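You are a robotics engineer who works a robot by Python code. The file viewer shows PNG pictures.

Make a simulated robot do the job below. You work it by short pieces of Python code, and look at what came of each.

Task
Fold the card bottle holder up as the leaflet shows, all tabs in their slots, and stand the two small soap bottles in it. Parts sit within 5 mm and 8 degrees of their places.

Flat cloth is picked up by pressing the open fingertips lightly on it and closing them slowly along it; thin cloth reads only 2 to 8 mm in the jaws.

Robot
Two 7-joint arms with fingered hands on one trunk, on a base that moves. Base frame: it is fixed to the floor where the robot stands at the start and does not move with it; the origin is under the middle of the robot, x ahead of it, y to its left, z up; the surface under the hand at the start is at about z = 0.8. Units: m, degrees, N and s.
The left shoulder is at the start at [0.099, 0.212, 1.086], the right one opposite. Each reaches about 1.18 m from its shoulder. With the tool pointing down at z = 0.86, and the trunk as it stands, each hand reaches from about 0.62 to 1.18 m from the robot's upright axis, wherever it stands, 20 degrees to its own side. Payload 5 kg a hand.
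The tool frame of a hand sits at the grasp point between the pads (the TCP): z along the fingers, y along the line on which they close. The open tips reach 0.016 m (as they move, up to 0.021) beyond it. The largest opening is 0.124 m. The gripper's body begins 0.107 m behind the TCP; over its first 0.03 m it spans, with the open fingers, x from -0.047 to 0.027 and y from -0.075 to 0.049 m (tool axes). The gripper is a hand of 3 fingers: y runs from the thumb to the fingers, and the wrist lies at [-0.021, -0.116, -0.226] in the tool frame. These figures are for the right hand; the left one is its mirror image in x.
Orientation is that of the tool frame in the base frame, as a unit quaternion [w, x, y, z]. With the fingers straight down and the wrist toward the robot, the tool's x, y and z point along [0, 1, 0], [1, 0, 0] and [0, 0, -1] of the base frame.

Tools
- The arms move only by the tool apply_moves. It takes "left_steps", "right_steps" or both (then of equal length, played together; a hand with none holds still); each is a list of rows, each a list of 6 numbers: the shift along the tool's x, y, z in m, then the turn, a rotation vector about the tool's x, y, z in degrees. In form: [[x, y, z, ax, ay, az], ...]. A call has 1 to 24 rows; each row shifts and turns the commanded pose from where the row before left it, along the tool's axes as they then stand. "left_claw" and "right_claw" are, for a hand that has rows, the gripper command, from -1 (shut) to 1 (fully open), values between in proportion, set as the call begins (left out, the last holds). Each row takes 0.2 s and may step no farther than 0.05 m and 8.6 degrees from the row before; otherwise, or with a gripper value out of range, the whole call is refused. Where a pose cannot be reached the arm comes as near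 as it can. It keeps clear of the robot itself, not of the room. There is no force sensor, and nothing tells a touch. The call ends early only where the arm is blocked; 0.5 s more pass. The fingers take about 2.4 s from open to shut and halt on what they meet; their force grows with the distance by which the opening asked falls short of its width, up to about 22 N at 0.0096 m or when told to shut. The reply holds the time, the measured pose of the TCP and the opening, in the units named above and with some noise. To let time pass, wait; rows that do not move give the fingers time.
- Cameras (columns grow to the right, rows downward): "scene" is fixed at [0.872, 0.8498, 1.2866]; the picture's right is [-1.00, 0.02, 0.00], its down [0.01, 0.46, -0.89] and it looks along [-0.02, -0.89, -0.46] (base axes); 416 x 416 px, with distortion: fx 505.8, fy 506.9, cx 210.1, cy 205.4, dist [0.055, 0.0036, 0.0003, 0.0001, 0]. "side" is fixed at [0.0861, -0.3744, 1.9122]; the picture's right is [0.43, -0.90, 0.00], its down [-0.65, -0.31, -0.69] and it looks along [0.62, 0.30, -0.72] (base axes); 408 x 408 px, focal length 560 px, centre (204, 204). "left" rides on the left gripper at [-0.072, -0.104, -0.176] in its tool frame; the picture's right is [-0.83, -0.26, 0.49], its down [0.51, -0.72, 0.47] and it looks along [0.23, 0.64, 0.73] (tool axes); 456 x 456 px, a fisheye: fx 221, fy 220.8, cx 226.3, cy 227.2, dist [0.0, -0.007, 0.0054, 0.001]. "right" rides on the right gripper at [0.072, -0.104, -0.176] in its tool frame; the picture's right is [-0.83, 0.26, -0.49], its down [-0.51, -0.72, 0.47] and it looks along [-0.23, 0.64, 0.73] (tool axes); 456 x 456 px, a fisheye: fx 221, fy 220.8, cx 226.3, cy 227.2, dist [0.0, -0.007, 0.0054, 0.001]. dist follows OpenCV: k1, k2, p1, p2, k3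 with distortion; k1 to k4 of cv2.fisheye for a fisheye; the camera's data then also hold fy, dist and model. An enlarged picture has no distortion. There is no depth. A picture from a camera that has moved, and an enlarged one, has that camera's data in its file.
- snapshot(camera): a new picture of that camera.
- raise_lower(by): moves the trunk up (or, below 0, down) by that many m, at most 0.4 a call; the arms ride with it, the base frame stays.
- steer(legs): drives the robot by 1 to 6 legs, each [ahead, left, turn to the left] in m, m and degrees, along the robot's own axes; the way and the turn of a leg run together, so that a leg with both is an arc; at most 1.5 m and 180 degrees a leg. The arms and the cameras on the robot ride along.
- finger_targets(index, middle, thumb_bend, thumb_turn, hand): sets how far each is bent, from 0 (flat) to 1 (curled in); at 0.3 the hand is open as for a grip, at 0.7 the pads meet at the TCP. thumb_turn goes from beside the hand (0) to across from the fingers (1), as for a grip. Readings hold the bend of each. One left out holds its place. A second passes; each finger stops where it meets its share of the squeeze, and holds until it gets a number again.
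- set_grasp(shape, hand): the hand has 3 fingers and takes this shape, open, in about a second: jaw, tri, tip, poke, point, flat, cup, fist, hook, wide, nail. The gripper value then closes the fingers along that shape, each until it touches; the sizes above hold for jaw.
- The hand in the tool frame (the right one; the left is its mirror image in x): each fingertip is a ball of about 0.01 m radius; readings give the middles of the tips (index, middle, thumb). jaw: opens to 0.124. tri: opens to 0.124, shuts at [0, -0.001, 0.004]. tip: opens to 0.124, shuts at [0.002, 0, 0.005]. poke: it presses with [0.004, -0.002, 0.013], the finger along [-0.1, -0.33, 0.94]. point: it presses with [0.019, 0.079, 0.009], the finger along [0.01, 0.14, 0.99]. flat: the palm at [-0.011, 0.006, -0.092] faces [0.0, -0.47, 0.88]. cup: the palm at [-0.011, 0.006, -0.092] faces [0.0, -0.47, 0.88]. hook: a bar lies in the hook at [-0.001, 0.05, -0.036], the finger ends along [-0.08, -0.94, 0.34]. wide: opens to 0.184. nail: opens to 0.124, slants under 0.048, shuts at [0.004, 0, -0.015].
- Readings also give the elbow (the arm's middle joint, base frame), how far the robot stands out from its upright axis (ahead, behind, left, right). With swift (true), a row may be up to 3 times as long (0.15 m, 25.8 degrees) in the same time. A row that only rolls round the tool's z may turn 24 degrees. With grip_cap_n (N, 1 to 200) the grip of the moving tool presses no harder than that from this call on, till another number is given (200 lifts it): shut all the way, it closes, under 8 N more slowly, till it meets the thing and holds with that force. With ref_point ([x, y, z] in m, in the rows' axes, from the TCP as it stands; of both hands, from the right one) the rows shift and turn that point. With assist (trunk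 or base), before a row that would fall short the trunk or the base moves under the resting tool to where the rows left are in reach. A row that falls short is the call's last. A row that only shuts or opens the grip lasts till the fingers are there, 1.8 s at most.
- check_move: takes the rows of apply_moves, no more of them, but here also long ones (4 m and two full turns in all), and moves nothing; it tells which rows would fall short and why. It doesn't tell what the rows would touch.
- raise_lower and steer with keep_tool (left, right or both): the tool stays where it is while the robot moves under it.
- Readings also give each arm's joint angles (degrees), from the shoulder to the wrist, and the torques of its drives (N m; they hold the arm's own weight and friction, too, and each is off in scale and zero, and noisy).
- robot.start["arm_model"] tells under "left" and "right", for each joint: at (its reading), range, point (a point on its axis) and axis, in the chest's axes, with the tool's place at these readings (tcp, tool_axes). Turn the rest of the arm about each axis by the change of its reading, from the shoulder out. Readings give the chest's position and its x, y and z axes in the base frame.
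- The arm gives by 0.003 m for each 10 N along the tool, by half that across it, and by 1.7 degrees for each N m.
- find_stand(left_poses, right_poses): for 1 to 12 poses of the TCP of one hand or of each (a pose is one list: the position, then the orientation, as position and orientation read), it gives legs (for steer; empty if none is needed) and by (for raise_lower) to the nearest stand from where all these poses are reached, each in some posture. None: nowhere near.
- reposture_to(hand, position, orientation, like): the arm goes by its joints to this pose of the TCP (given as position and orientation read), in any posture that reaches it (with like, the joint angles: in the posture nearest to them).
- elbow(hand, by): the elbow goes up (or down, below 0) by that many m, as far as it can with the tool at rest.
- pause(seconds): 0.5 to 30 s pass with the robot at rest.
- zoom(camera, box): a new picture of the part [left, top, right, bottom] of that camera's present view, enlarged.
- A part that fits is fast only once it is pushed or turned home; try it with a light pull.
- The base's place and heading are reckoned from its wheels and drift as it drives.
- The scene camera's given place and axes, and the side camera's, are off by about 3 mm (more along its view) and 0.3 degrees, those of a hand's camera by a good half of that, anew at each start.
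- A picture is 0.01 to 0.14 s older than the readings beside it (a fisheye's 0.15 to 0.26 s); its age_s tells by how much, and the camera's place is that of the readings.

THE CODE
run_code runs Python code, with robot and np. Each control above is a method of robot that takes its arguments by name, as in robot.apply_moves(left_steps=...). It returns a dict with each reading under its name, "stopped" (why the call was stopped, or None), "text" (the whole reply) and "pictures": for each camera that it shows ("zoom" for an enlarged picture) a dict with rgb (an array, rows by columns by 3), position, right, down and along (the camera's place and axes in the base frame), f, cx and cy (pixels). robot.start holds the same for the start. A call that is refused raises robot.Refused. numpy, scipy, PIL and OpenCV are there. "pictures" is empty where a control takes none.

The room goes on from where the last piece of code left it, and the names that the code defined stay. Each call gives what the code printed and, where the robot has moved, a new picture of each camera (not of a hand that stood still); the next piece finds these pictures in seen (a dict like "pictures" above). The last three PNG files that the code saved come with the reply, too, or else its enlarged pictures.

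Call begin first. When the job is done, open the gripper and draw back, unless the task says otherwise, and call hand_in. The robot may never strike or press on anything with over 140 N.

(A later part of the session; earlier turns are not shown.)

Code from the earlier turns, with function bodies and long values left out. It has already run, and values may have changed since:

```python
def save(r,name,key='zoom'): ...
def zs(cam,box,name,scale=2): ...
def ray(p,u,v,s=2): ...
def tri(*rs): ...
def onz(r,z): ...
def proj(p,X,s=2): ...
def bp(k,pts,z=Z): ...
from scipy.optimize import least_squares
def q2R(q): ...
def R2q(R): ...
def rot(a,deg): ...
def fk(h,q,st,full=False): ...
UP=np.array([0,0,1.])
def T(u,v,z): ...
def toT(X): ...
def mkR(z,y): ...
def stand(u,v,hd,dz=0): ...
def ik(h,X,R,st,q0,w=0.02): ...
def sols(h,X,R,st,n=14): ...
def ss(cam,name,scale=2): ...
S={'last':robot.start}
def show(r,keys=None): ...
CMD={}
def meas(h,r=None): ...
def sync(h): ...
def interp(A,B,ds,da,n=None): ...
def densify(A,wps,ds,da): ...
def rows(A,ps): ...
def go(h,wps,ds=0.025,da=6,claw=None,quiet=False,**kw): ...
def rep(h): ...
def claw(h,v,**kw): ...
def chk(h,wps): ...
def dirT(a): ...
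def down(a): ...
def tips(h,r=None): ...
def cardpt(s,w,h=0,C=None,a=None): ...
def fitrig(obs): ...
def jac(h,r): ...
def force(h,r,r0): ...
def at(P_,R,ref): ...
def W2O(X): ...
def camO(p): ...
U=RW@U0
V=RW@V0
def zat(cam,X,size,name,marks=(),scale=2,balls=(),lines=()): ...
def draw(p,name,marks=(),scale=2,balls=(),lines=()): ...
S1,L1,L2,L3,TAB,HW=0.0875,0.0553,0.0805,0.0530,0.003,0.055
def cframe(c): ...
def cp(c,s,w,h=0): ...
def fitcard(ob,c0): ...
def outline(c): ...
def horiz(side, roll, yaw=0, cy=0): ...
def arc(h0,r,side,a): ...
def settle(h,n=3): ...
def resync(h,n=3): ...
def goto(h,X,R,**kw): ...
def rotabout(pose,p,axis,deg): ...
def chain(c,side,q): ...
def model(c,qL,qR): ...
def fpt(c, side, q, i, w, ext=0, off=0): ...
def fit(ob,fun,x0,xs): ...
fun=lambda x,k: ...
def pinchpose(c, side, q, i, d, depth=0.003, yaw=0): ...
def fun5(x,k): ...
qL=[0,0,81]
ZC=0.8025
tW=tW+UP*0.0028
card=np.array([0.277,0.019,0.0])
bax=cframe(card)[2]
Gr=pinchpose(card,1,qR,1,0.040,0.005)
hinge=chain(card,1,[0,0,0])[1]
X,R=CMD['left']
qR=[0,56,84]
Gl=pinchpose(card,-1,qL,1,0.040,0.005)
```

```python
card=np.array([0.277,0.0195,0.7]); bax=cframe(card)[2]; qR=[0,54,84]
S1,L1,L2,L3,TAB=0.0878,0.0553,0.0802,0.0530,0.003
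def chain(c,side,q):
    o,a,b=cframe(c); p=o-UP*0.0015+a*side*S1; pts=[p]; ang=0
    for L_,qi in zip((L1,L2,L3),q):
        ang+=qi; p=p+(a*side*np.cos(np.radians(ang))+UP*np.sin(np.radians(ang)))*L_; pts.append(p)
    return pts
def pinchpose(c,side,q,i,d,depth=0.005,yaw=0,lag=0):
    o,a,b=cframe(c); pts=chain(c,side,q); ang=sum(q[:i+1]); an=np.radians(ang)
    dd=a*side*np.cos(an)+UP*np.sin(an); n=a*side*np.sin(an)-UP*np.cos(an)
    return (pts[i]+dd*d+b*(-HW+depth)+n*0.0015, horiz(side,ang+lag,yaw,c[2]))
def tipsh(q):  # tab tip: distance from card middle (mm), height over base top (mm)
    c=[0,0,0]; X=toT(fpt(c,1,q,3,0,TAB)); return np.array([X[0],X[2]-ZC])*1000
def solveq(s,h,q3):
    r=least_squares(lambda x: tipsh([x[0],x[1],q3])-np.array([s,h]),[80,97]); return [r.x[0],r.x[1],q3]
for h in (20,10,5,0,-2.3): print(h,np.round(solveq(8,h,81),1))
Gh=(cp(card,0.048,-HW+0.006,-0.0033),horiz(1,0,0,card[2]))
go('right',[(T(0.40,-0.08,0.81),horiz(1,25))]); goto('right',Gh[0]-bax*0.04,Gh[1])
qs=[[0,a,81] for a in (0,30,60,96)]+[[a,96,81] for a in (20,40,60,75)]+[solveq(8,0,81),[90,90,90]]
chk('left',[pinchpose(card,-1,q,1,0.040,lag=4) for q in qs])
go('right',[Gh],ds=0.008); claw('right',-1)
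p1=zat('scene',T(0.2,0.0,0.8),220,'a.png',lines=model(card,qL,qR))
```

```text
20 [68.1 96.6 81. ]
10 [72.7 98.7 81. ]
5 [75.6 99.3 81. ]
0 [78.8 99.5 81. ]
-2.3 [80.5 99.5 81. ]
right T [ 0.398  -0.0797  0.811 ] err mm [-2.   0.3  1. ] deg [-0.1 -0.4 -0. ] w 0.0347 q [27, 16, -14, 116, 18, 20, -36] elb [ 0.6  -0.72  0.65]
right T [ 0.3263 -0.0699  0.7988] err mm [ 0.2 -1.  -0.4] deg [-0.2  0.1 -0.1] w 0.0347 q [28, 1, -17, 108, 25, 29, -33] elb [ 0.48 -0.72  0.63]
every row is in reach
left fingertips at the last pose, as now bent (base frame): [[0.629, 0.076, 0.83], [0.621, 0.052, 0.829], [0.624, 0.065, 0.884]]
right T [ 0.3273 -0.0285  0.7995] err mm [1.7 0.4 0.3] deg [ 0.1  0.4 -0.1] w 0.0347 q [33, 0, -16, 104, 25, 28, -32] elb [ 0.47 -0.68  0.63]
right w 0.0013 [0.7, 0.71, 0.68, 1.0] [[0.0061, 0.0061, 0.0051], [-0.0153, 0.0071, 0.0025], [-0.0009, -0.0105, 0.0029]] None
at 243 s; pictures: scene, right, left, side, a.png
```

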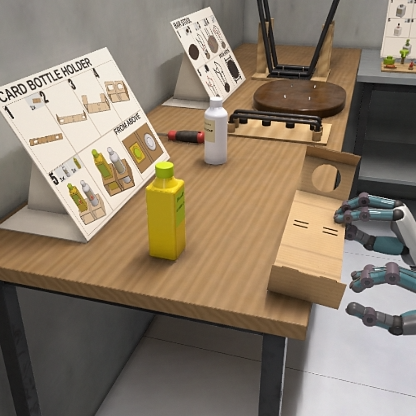

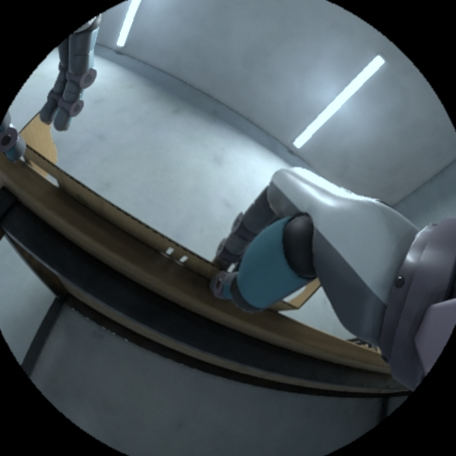

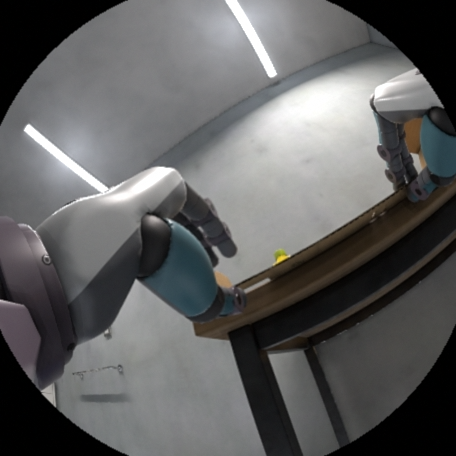

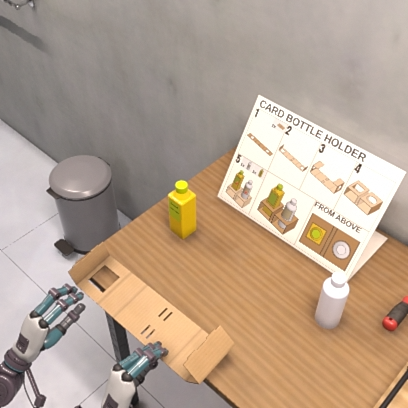

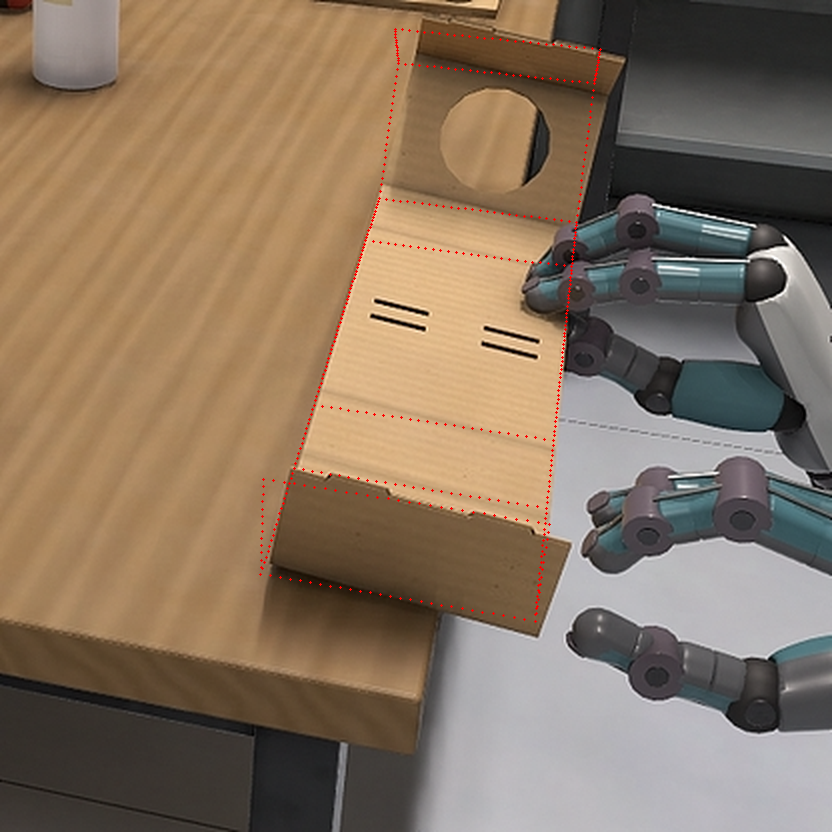

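```python
X,R=CMD['right']; go('right',[(X+UP*0.0035,R)],ds=0.002); print(S['last']['right_fingertips'])
p1=zat('scene',T(0.2,0.0,0.8),220,'a.png',lines=model(card,qL,qR))
p2=zat('side',T(0.2,0.02,0.82),130,'b.png',lines=model(card,qL,qR))
p3=zat('left',T(0.12,-0.03,0.8),160,'c.png',lines=model(card,qL,qR))
```

```text
right T [ 0.3253 -0.0295  0.8022] err mm [-0.3 -0.6 -0.5] deg [ 0.   0.2 -0.2] w 0.0007 q [33, 0, -16, 104, 25, 28, -32] elb [ 0.47 -0.68  0.63]
[[0.0061, 0.0059, 0.0043], [-0.0153, 0.0071, 0.0025], [-0.0009, -0.0105, 0.0029]]
at 244 s; pictures: scene, right, side, a.png, b.png, c.png
```

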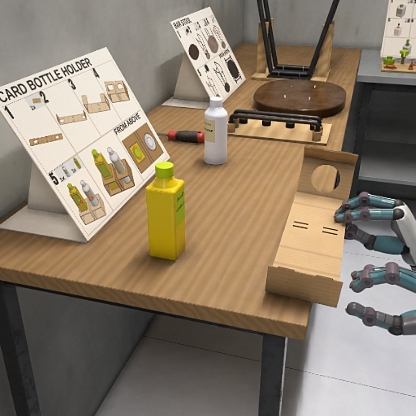

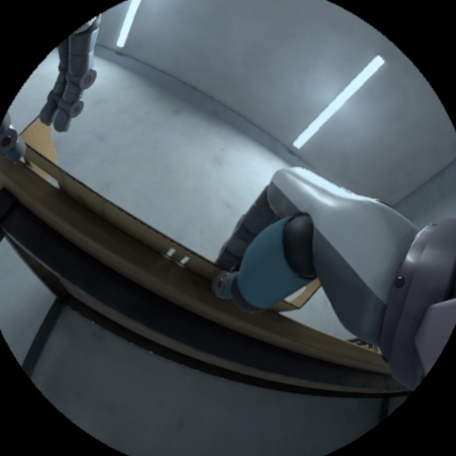

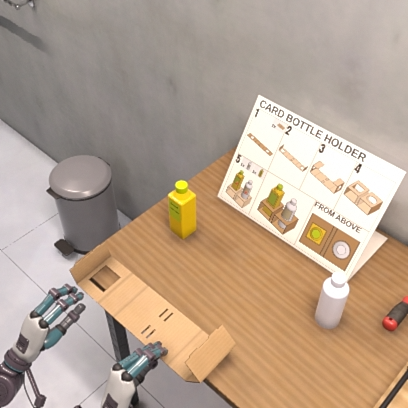

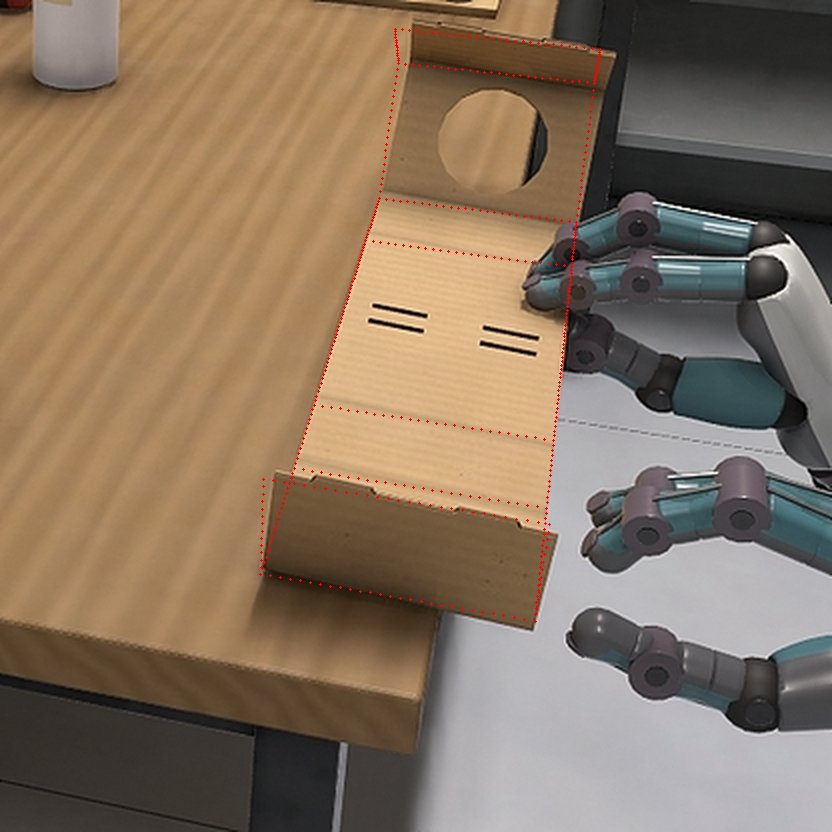

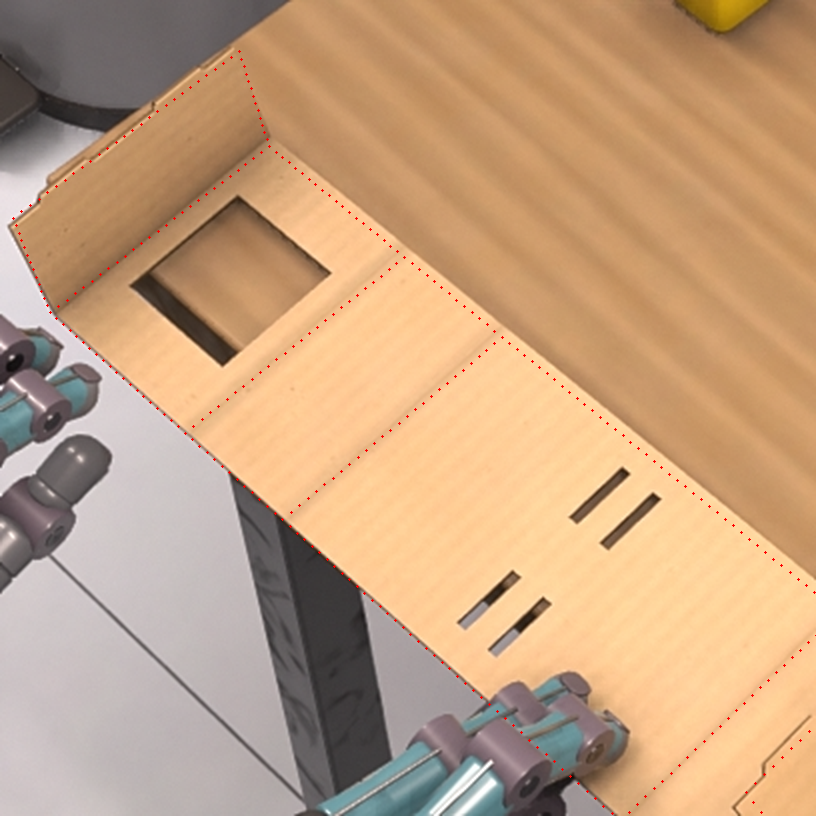

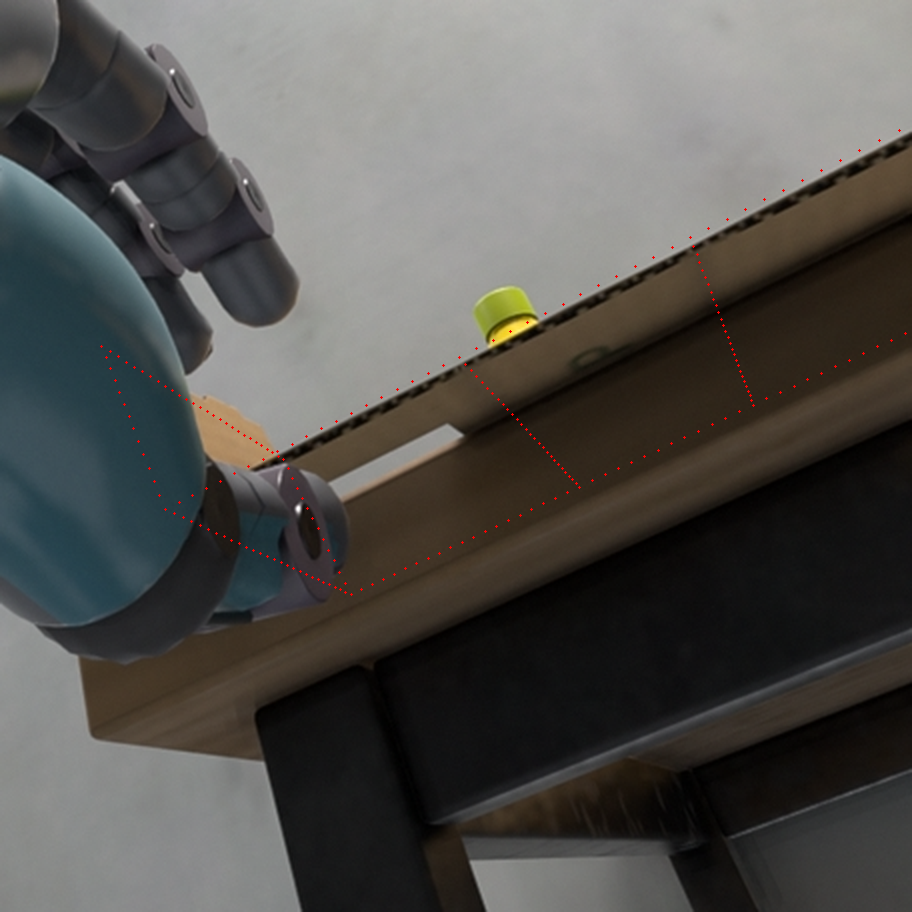

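```python
X,R=CMD['right']; go('right',[(X+UP*0.002,rot(U,-2)@R)],ds=0.002); print(S['last']['right_fingertips'])
p1=zat('scene',T(0.2,0.0,0.8),220,'a.png',lines=model(card,qL,qR))
p3=zat('left',T(0.12,-0.03,0.8),160,'c.png',lines=model(card,qL,qR))
```

```text
right T [ 0.326  -0.0297  0.8038] err mm [ 0.4 -0.8 -0.9] deg [0.2 0.4 0.1] w 0.0006 q [32, -1, -16, 106, 26, 25, -33] elb [ 0.46 -0.68  0.63]
[[0.0061, 0.0059, 0.0043], [-0.0153, 0.0071, 0.0025], [-0.0009, -0.0105, 0.0029]]
at 244 s; pictures: scene, right, side, a.png, c.png
```

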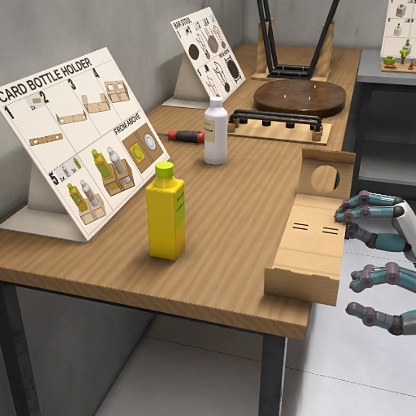

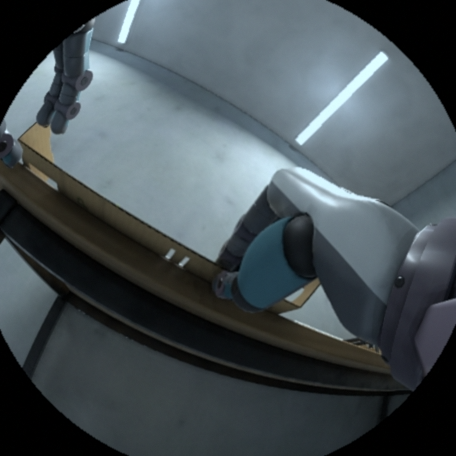

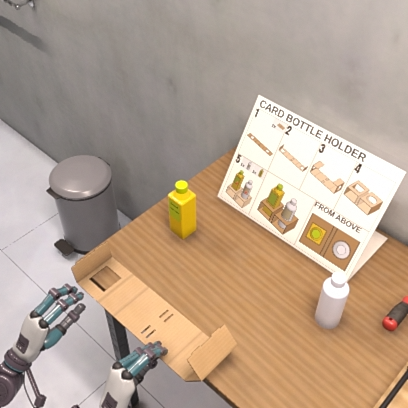

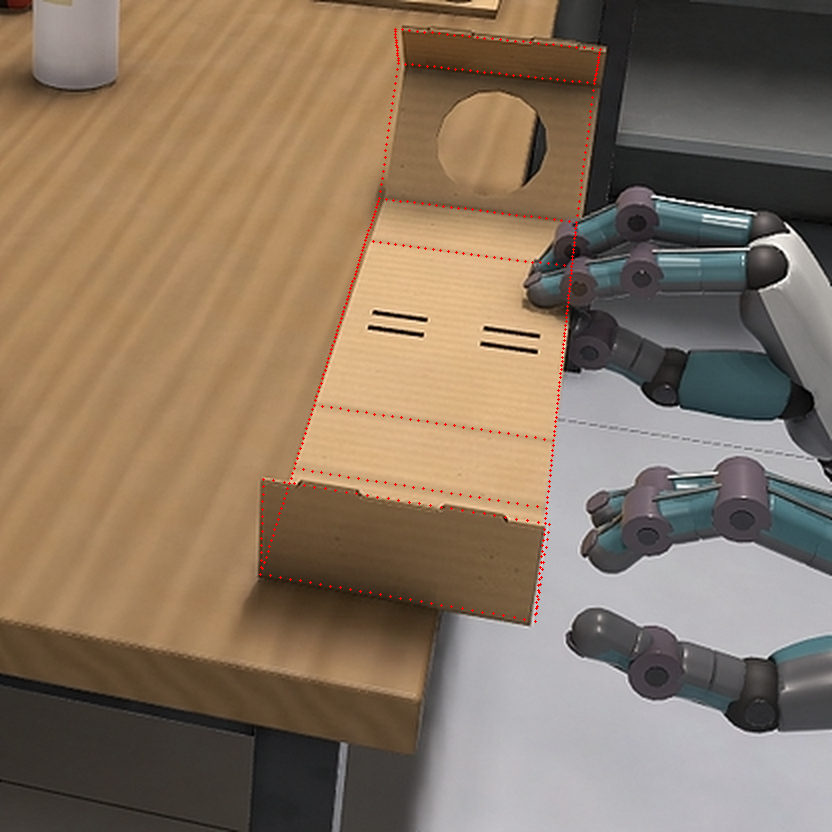

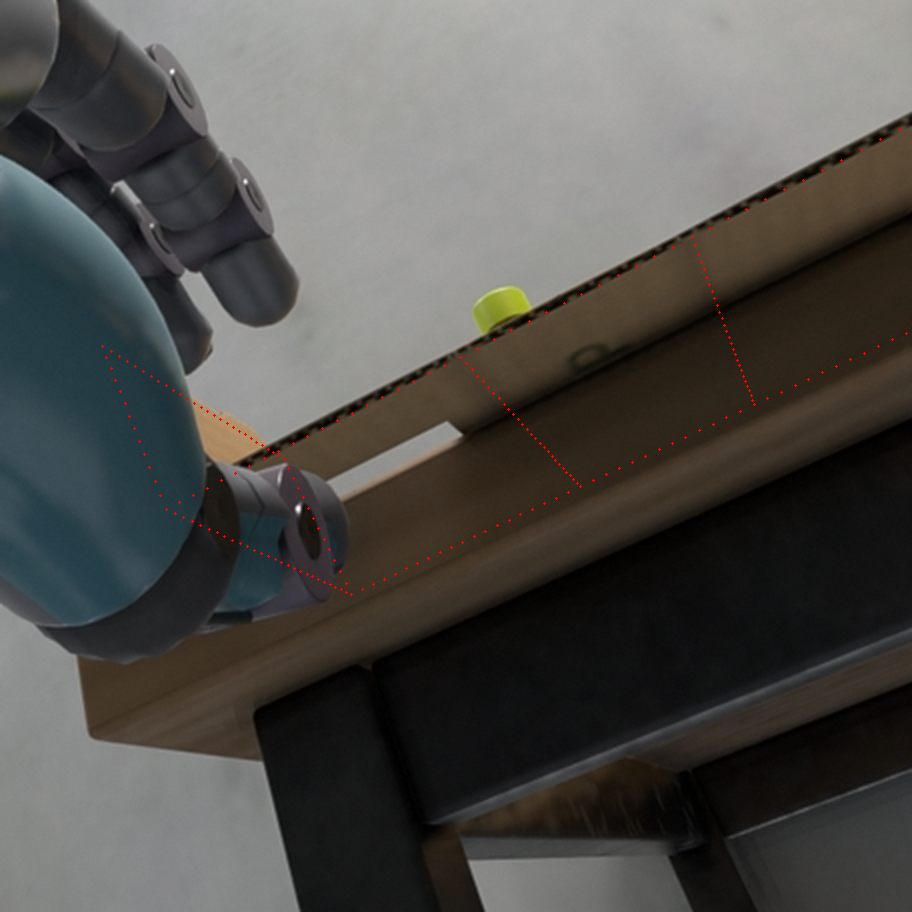

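```python
card=np.array([0.277,0.0195,0.3]); bax=cframe(card)[2]
resync('left',2)
Gl=pinchpose(card,-1,qL,1,0.040,0.006); Gl=(Gl[0]+UP*0.0005,Gl[1])
go('left',[Gl],ds=0.008); claw('left',-1)
r=robot.pause(seconds=0.5); S['last']=r; ft=np.array(r['left_fingertips']); yc=(ft[:2,1].mean()+ft[2,1])/2; print('yc',yc)
def hp(side,q,lag=4,yc=0.0,dv=0.006):
    X,R=pinchpose(card,side,q,1,0.040,dv,0,lag); return (X+R[:,1]*(0.0015-yc),R)
go('left',[hp(-1,[0,a,81],min(4,a/8),yc) for a in range(0,97,4)],da=5); print(S['last']['left_fingertips'])
p1=zat('scene',T(0.2,0.0,0.83),200,'a.png',lines=model(card,[0,96,81],qR))
p2=zat('side',T(0.2,0.02,0.83),120,'b.png',lines=model(card,[0,96,81],qR))
p3=zat('right',T(0.17,-0.03,0.84),160,'c.png',lines=model(card,[0,96,81],qR))
```

```text
left T [ 0.0942 -0.0272  0.7979] err mm [ 0.   3.3 -2.1] deg [0.3 0.  0. ] w 0.0324 q [43, 34, -37, 107, -106, -52, 124] elb [-0.2  -0.6   0.71]
left w 0.0015 [0.7, 0.69, 0.71, 1.0] [[-0.009, 0.0111, 0.0054], [0.0142, 0.0106, 0.0049], [-0.0013, -0.0069, 0.0029]] None
yc 0.0021999999999999993
left T [ 0.1361 -0.0283  0.8407] err mm [-0.1  1.9 -0.4] deg [-0.2  0.  -0.2] w 0.0013 q [86, 62, -76, 125, -28, -26, -4] elb [-0.35 -0.48  0.96]
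[[-0.0095, 0.0109, 0.0057], [0.0147, 0.0086, 0.004], [-0.0019, -0.0075, 0.0036]]
at 255 s; pictures: scene, left, side, a.png, b.png, c.png
```

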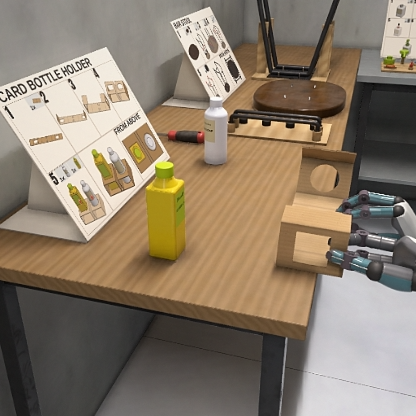

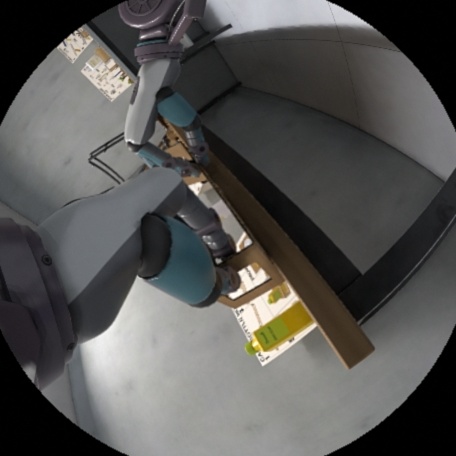

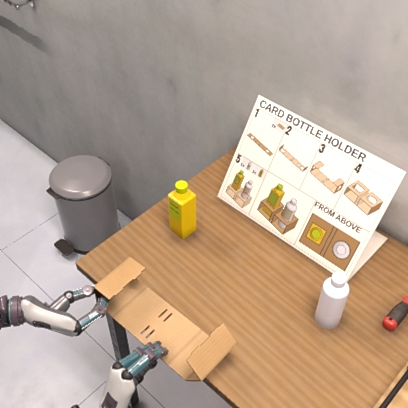

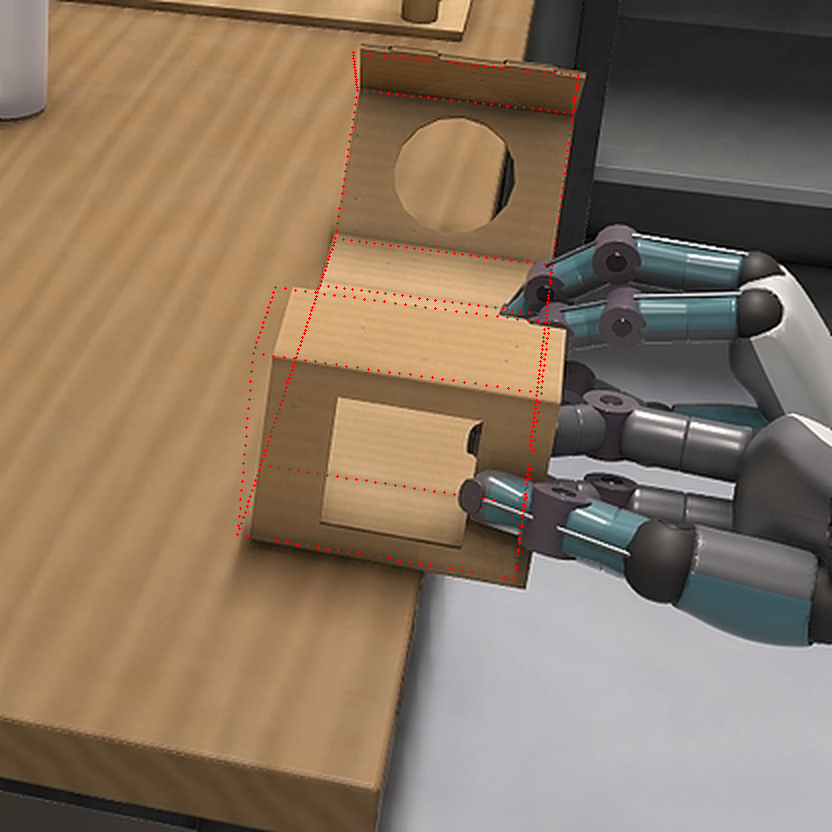

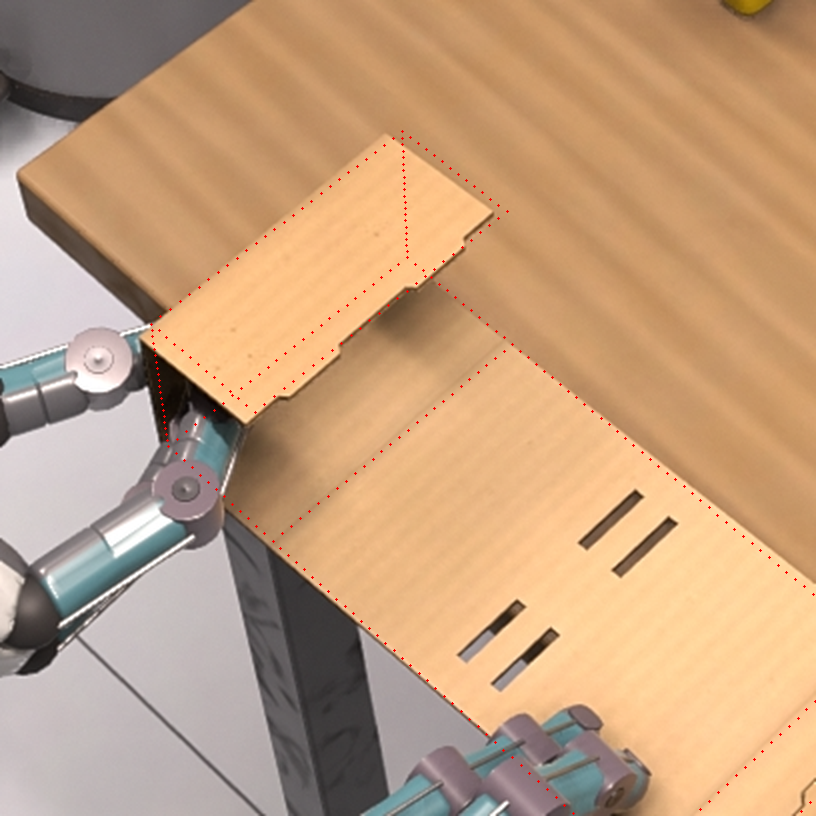

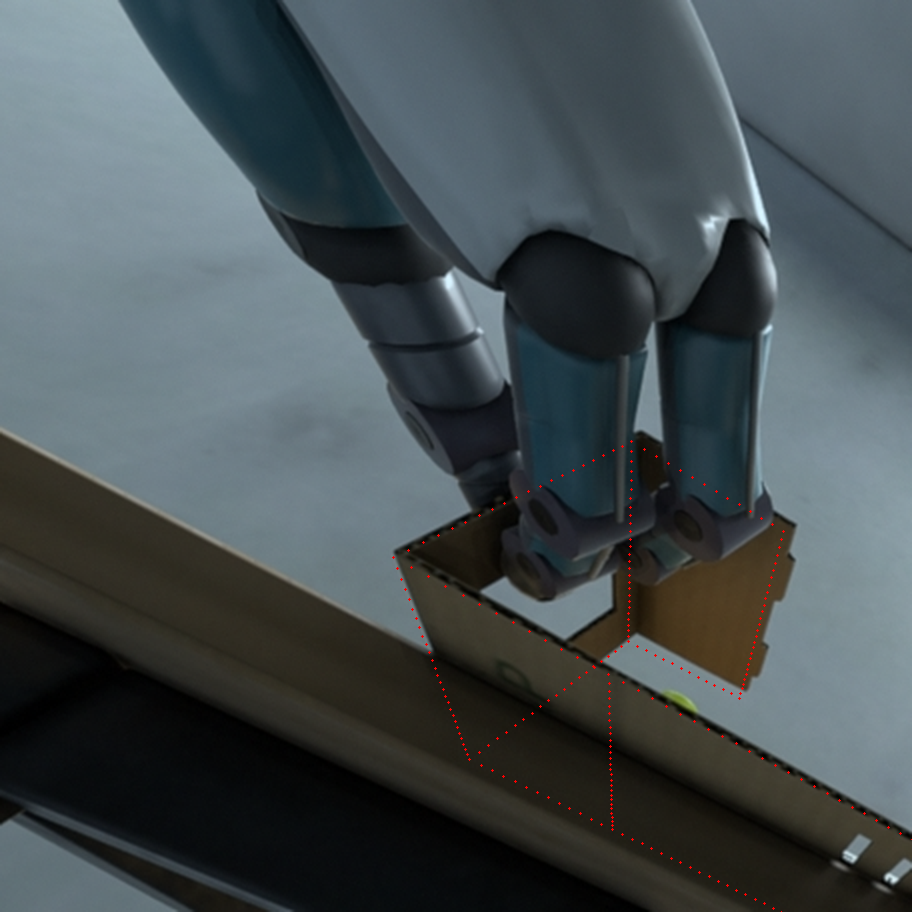

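```python
go('left',[hp(-1,[a,96,81],4,yc) for a in range(3,40,3)],da=5); print(S['last']['left_fingertips'])
p1=zat('side',T(0.22,0.02,0.83),120,'a.png',lines=model(card,[39,96,81],qR))
go('left',[hp(-1,[a,96,81],4,yc) for a in range(42,70,3)],da=5); print(S['last']['left_fingertips']); rep('right')
q=[69,96,81]
p2=zat('side',T(0.25,0.02,0.83),100,'b.png',lines=model(card,q,qR))
p3=zat('left',T(0.24,-0.03,0.83),160,'c.png',lines=model(card,q,qR))
```

```text
left T [ 0.1743 -0.0277  0.865 ] err mm [ 1.1  2.4 -0.7] deg [-0.3  0.1 -0. ] w 0.0003 q [118, 53, -102, 129, 11, -52, -50] elb [-0.3  -0.37  1.06]
[[-0.0071, 0.0089, 0.0046], [0.0162, 0.0094, 0.0048], [0.0, -0.0075, 0.0027]]
left T [ 0.2089 -0.0284  0.8655] err mm [1.2 1.5 0.4] deg [-0.3  0.  -0.1] w 0.0012 q [128, 38, -110, 127, 24, -74, -68] elb [-0.22 -0.29  1.11]
[[-0.0094, 0.0088, 0.0039], [0.0146, 0.0103, 0.0049], [-0.0006, -0.0083, 0.0029]]
right T [ 0.3263 -0.0296  0.8046] err mm [ 0.8 -0.7 -0.1] deg [0.  0.3 0.2] w 0.0001 q [32, -1, -15, 106, 26, 24, -33] elb [ 0.46 -0.68  0.63]
at 261 s; pictures: scene, right, left, side, a.png, b.png, c.png
```

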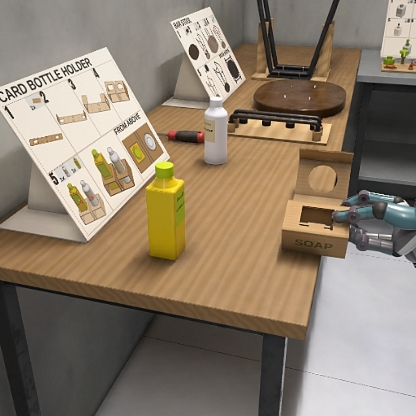

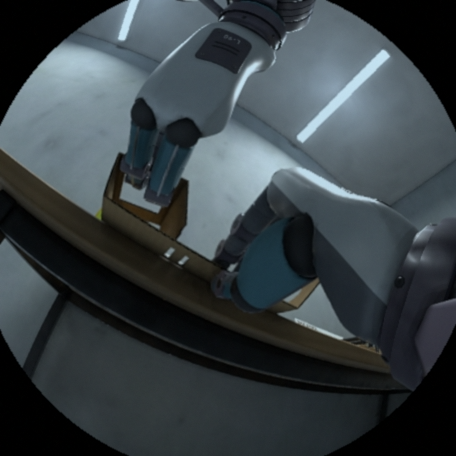

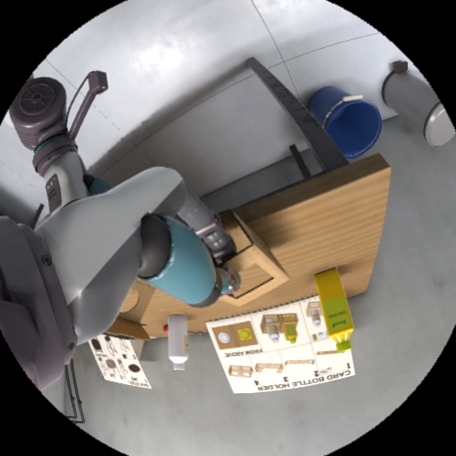

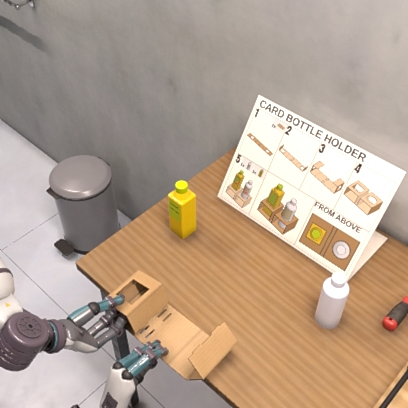

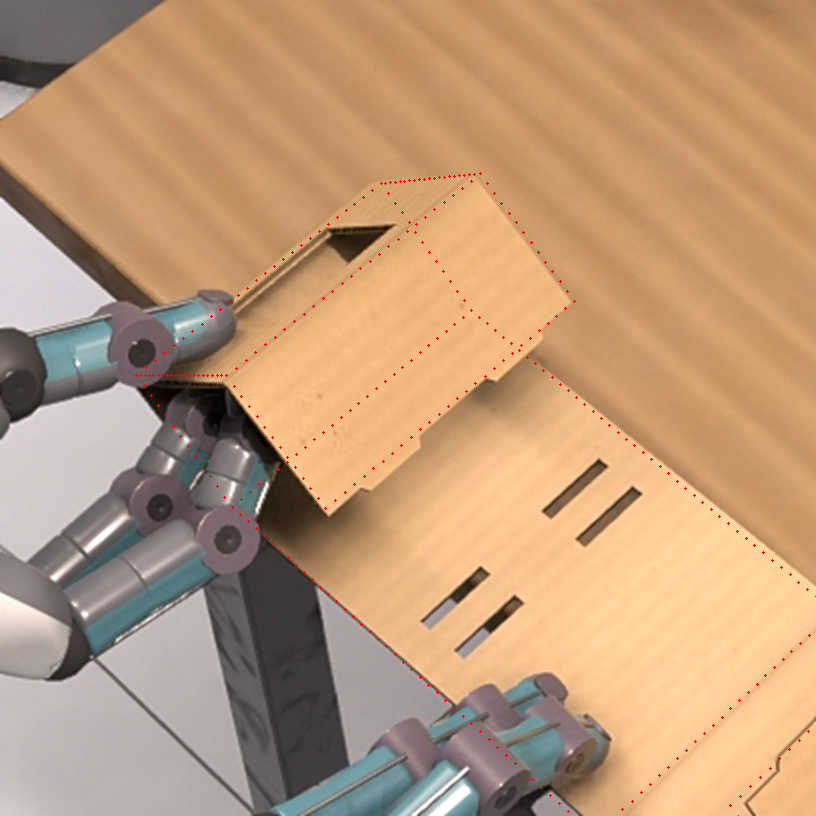

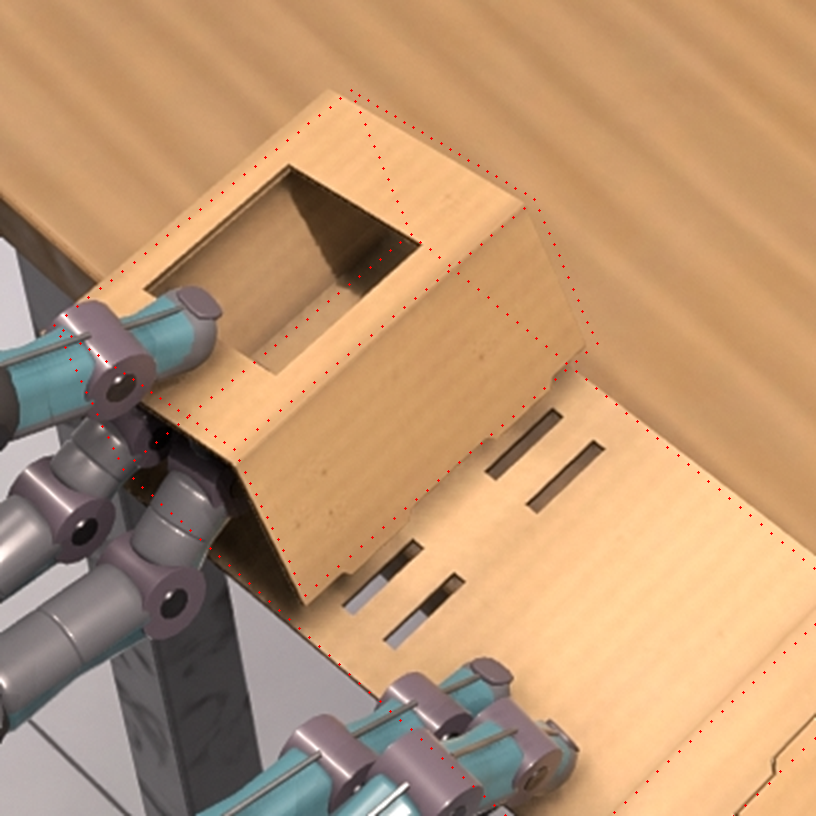

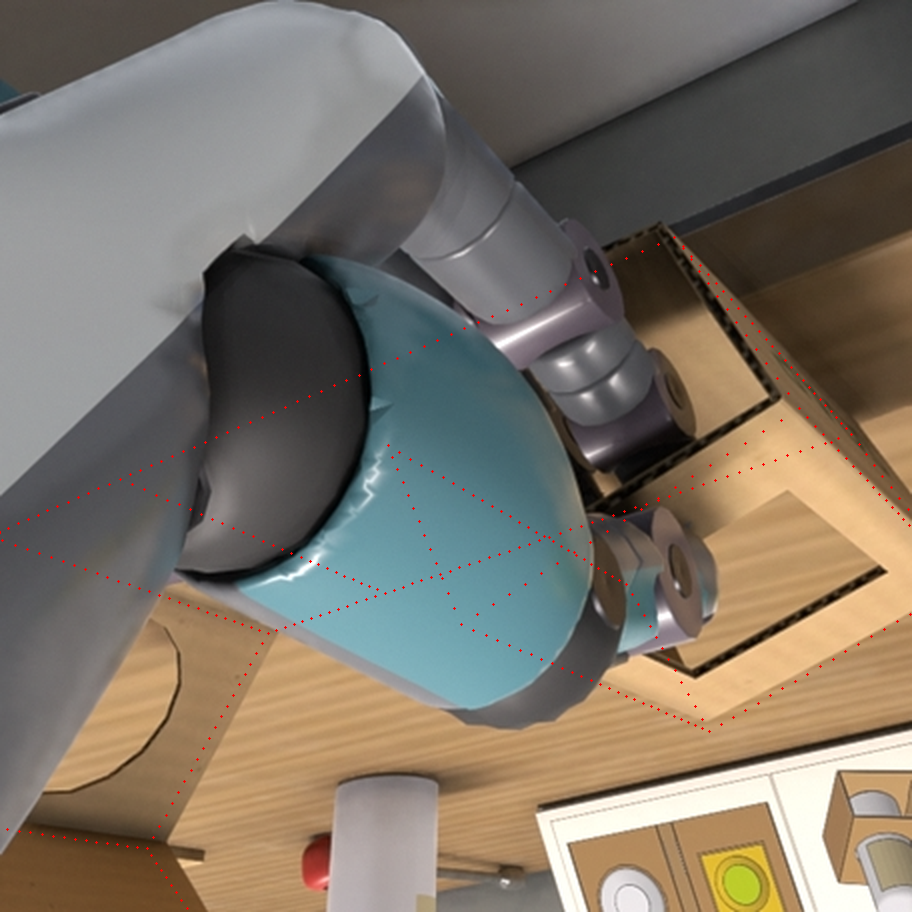

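```python
p4=zat('right',T(0.235,-0.035,0.825),130,'a.png')
draw(p4,'b.png',lines=model(card,q,qR))
p1=zat('scene',T(0.24,0.02,0.83),90,'c.png',lines=model(card,q,qR))
```

```text
at 261 s; pictures: a.png, b.png, c.png
```

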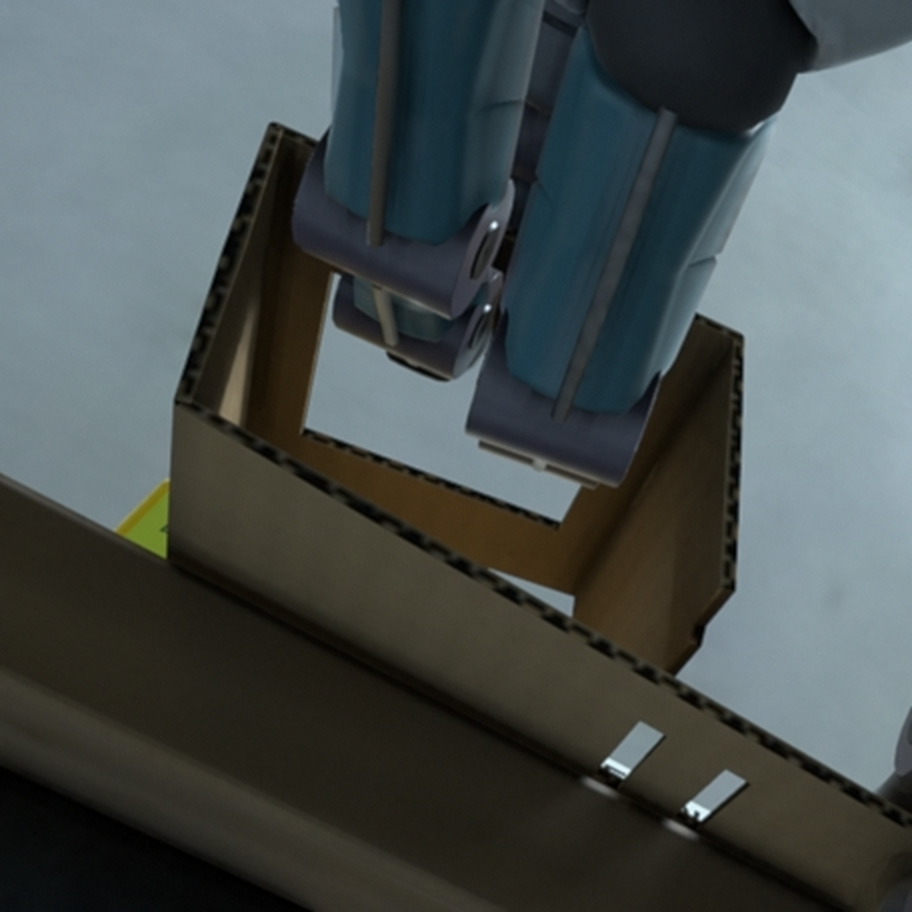

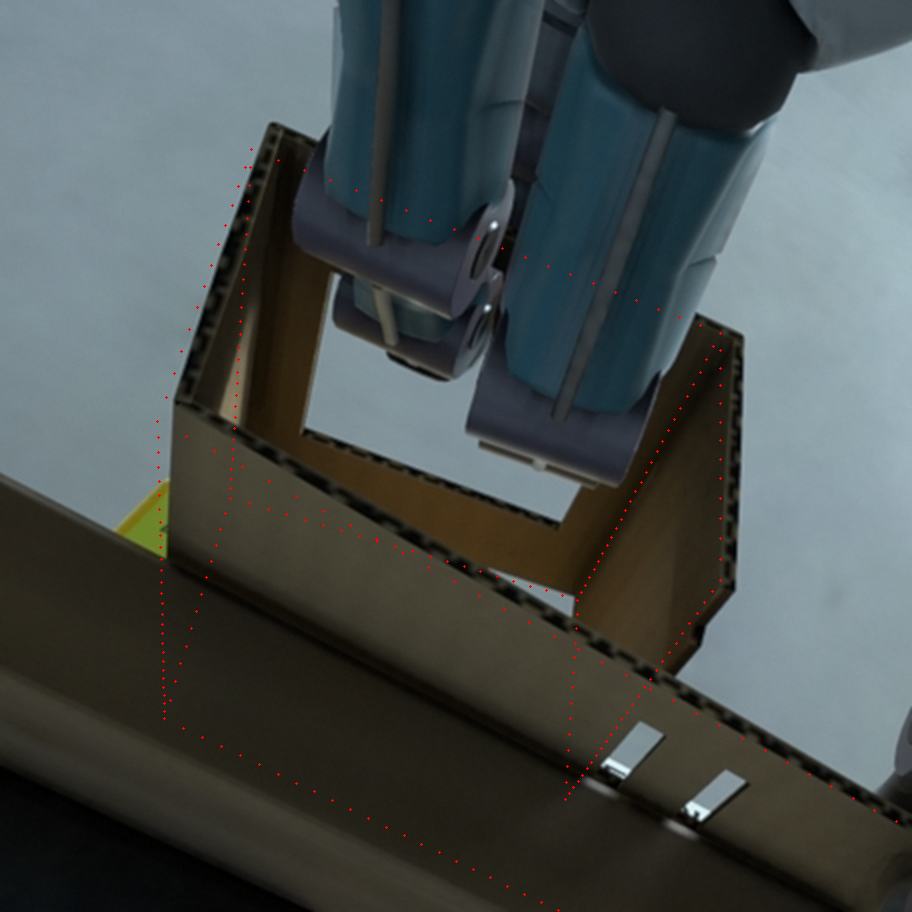

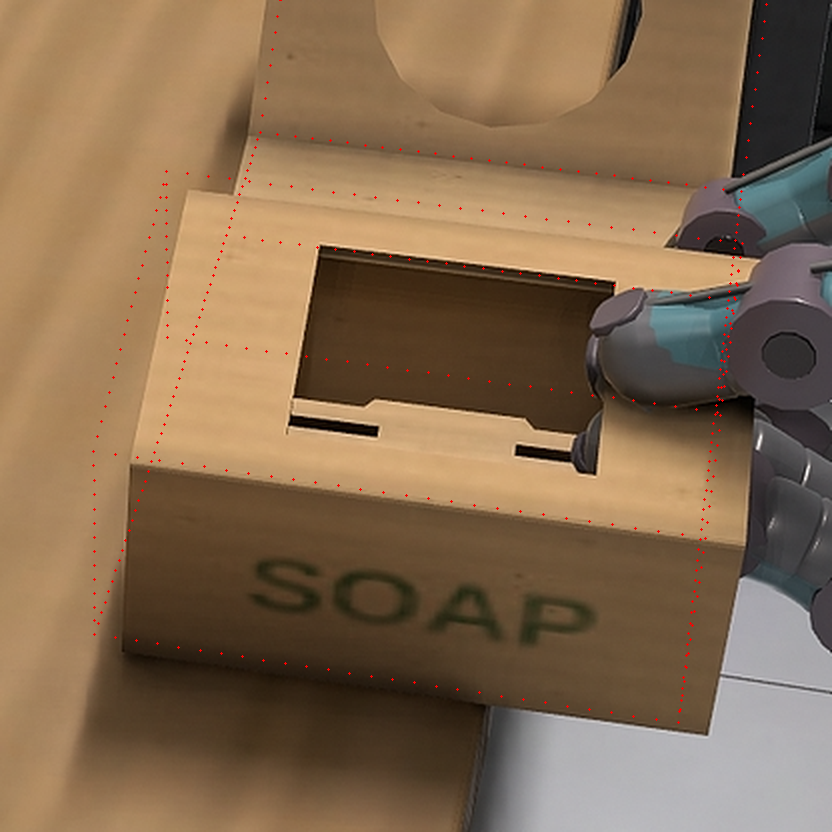

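```python
def lp(side,q,i,w,ext=0,off=0,off2=None):
    # local coords (s,w,h), origin base middle at mid-plane. i=-1: on base at s=ext. off: outward offset; corner=True via off2
    if i==-1: return np.array([side*ext,w,-off])
    p=np.array([S1,0.]); ang=0; a_prev=0
    for k in range(i):
        ang+=q[k]; p=p+(L1,L2,L3)[k]*np.array([np.cos(np.radians(ang)),np.sin(np.radians(ang))])
    an=np.radians(ang); d=np.array([np.cos(an),np.sin(an)]); n=np.array([np.sin(an),-np.cos(an)])
    p=p+d*ext+n*off
    if off2 is not None:
        an2=an+np.radians(q[i]); p=p+np.array([np.sin(an2),-np.cos(an2)])*off2
    return np.array([side*p[0],w,p[1]])
def Bpose(x):
    Rb=np.column_stack([U,V,UP])@rot([0,0,1],x[3])@rot([1,0,0],x[4])@rot([0,1,0],x[5]); return T(x[0],x[1],x[2]),Rb
def wpt(x,side,q,*k):
    o,Rb=Bpose(x); return o+Rb@lp(side,q,*k)
def fitall(groups,side,x0,q0,qw=(0,0,0.3),camw=0.7):
    n=len(groups)
    def f(z):
        o=[]
        for gi,(p,ob) in enumerate(groups):
            dc=z[9+3*gi:12+3*gi]
            for px,k in ob:
                a,d=ray(p,*px); o+=list(np.cross(wpt(z[:6],side,z[6:9],*k)-a-dc,d)*1000)
        return np.r_[o,z[9:]*1000*camw,(z[6:9]-q0)*np.array(qw)]
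    s=least_squares(f,np.r_[x0,q0,np.zeros(3*n)],x_scale=[.001]*3+[.3]*3+[1]*3+[.001]*3*n)
    m=sum(len(g[1]) for g in groups); z=s.x
    print('base',z[:3].round(4),z[3:6].round(1),'q',z[6:9].round(1),'tip',tipsh(z[6:9]).round(1),'camoff',(z[9:]*1000).round(1)); print('res',np.linalg.norm(s.fun[:3*m].reshape(-1,3),axis=1).round(1))
    return z[:6],z[6:9]
t=0.0014
g=[(p4,[((175,401),(0,-HW,0,t*.7,t*.7)),((272,122),(1,-HW,0,t*.7,t*.7)),((744,336),(2,-HW,0,t*.7,t*.7)),((735,590),(3,-HW,0,t)),((641,721),(-1,-0.0418,0.0102,t)),((665,736),(-1,-0.0418,0.0058,t)),((724,769),(-1,-0.0418,-0.0058,t)),((748,784),(-1,-0.0418,-0.0102,t))]),
(p1,[((122,651),(0,HW,0,t*.7,t*.7)),((708,735),(0,-HW,0,t*.7,t*.7)),((132,463),(1,HW,0,t*.7,t*.7)),((745,546),(1,-HW,0,t*.7,t*.7)),((188,191),(2,HW,0,t*.7,t*.7))]),
(p2,[((331,89),(1,HW,0,t*.7,t*.7)),((526,205),(2,HW,0,t*.7,t*.7)),((587,347),(3,HW,0,t)),((238,462),(2,-HW,0,t*.7,t*.7)),((305,605),(3,-HW,0,t)),((555,408),(-1,0.0418,0.0102,-t)),((495,480),(-1,0.014,0.0058,-t)),((415,539),(-1,-0.014,0.0102,-t)),((350,613),(-1,-0.0418,0.0058,-t)),((605,448),(-1,0.0418,-0.0102,-t)),((392,650),(-1,-0.0418,-0.0102,-t))])]
xb,qf=fitall(g,-1,[0.277,0.0195,0.801,1,0,0],np.array([69,96,81.]))
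```

```text
base [0.2764 0.0174 0.8016] [2.2 0.3 0.4] q [68.8 98.8 80.5] tip [ 8.5 15.3] camoff [ 0.4  1.  -0.8  0.8 -0.7  1.3 -1.3 -0.3 -0.5]
res [0.8 0.4 0.3 0.6 0.1 0.3 0.4 0.4 0.6 0.4 0.7 0.7 0.6 0.8 0.4 0.3 0.8 0.2 0.5 0.5 0.4 0.8 0.6 0.5]
at 261 s; pictures: none, as the robot has not moved
```

```python
def panelT(x,side,q):
    o,Rb=Bpose(x); return o+Rb@lp(side,q,1,0), Rb@rot([0,1,0],-side*(q[0]+q[1]))
def relpose(G,x,side,qa,qb):
    pa_,Ra=panelT(x,side,qa); pb_,Rb_=panelT(x,side,qb); Rr=Rb_@Ra.T
    return pb_+Rr@(G[0]-pa_),Rr@G[1]
G0=CMD['left']; q0f=qf.copy(); x0f=xb.copy()
qs=[solveq(9,h,80.5) for h in (12,9,6,3)]; print(np.round(qs,1))
go('left',[relpose(G0,x0f,-1,q0f,q) for q in qs],ds=0.003,da=2)
def modelx(x,side,q):
    ls=[]
    for w in(-HW,HW):
        pts=[wpt(x,side,q,-1,w,-S1)]+[wpt(x,side,q,i,w) for i in range(4)]
        ls+=list(zip(pts[:-1],pts[1:]))
    return ls+[(wpt(x,side,q,i,-HW),wpt(x,side,q,i,HW)) for i in range(4)]
p4=zat('right',T(0.235,-0.035,0.825),130,'a.png',lines=modelx(xb,-1,qs[-1]))
p2=zat('side',T(0.26,0.02,0.815),68,'b.png')
```

```text
[[ 69.8  99.9  80.5]
 [ 71.4 100.4  80.5]
 [ 73.2 100.7  80.5]
 [ 75.1 101.   80.5]]
left T [ 0.2154 -0.0283  0.8606] err mm [ 0.6  1.3 -0.8] deg [-0.2 -0.1 -0. ] w 0.0012 q [129, 34, -112, 125, 27, -80, -72] elb [-0.19 -0.27  1.12]
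at 263 s; pictures: scene, left, side, a.png, b.png
```

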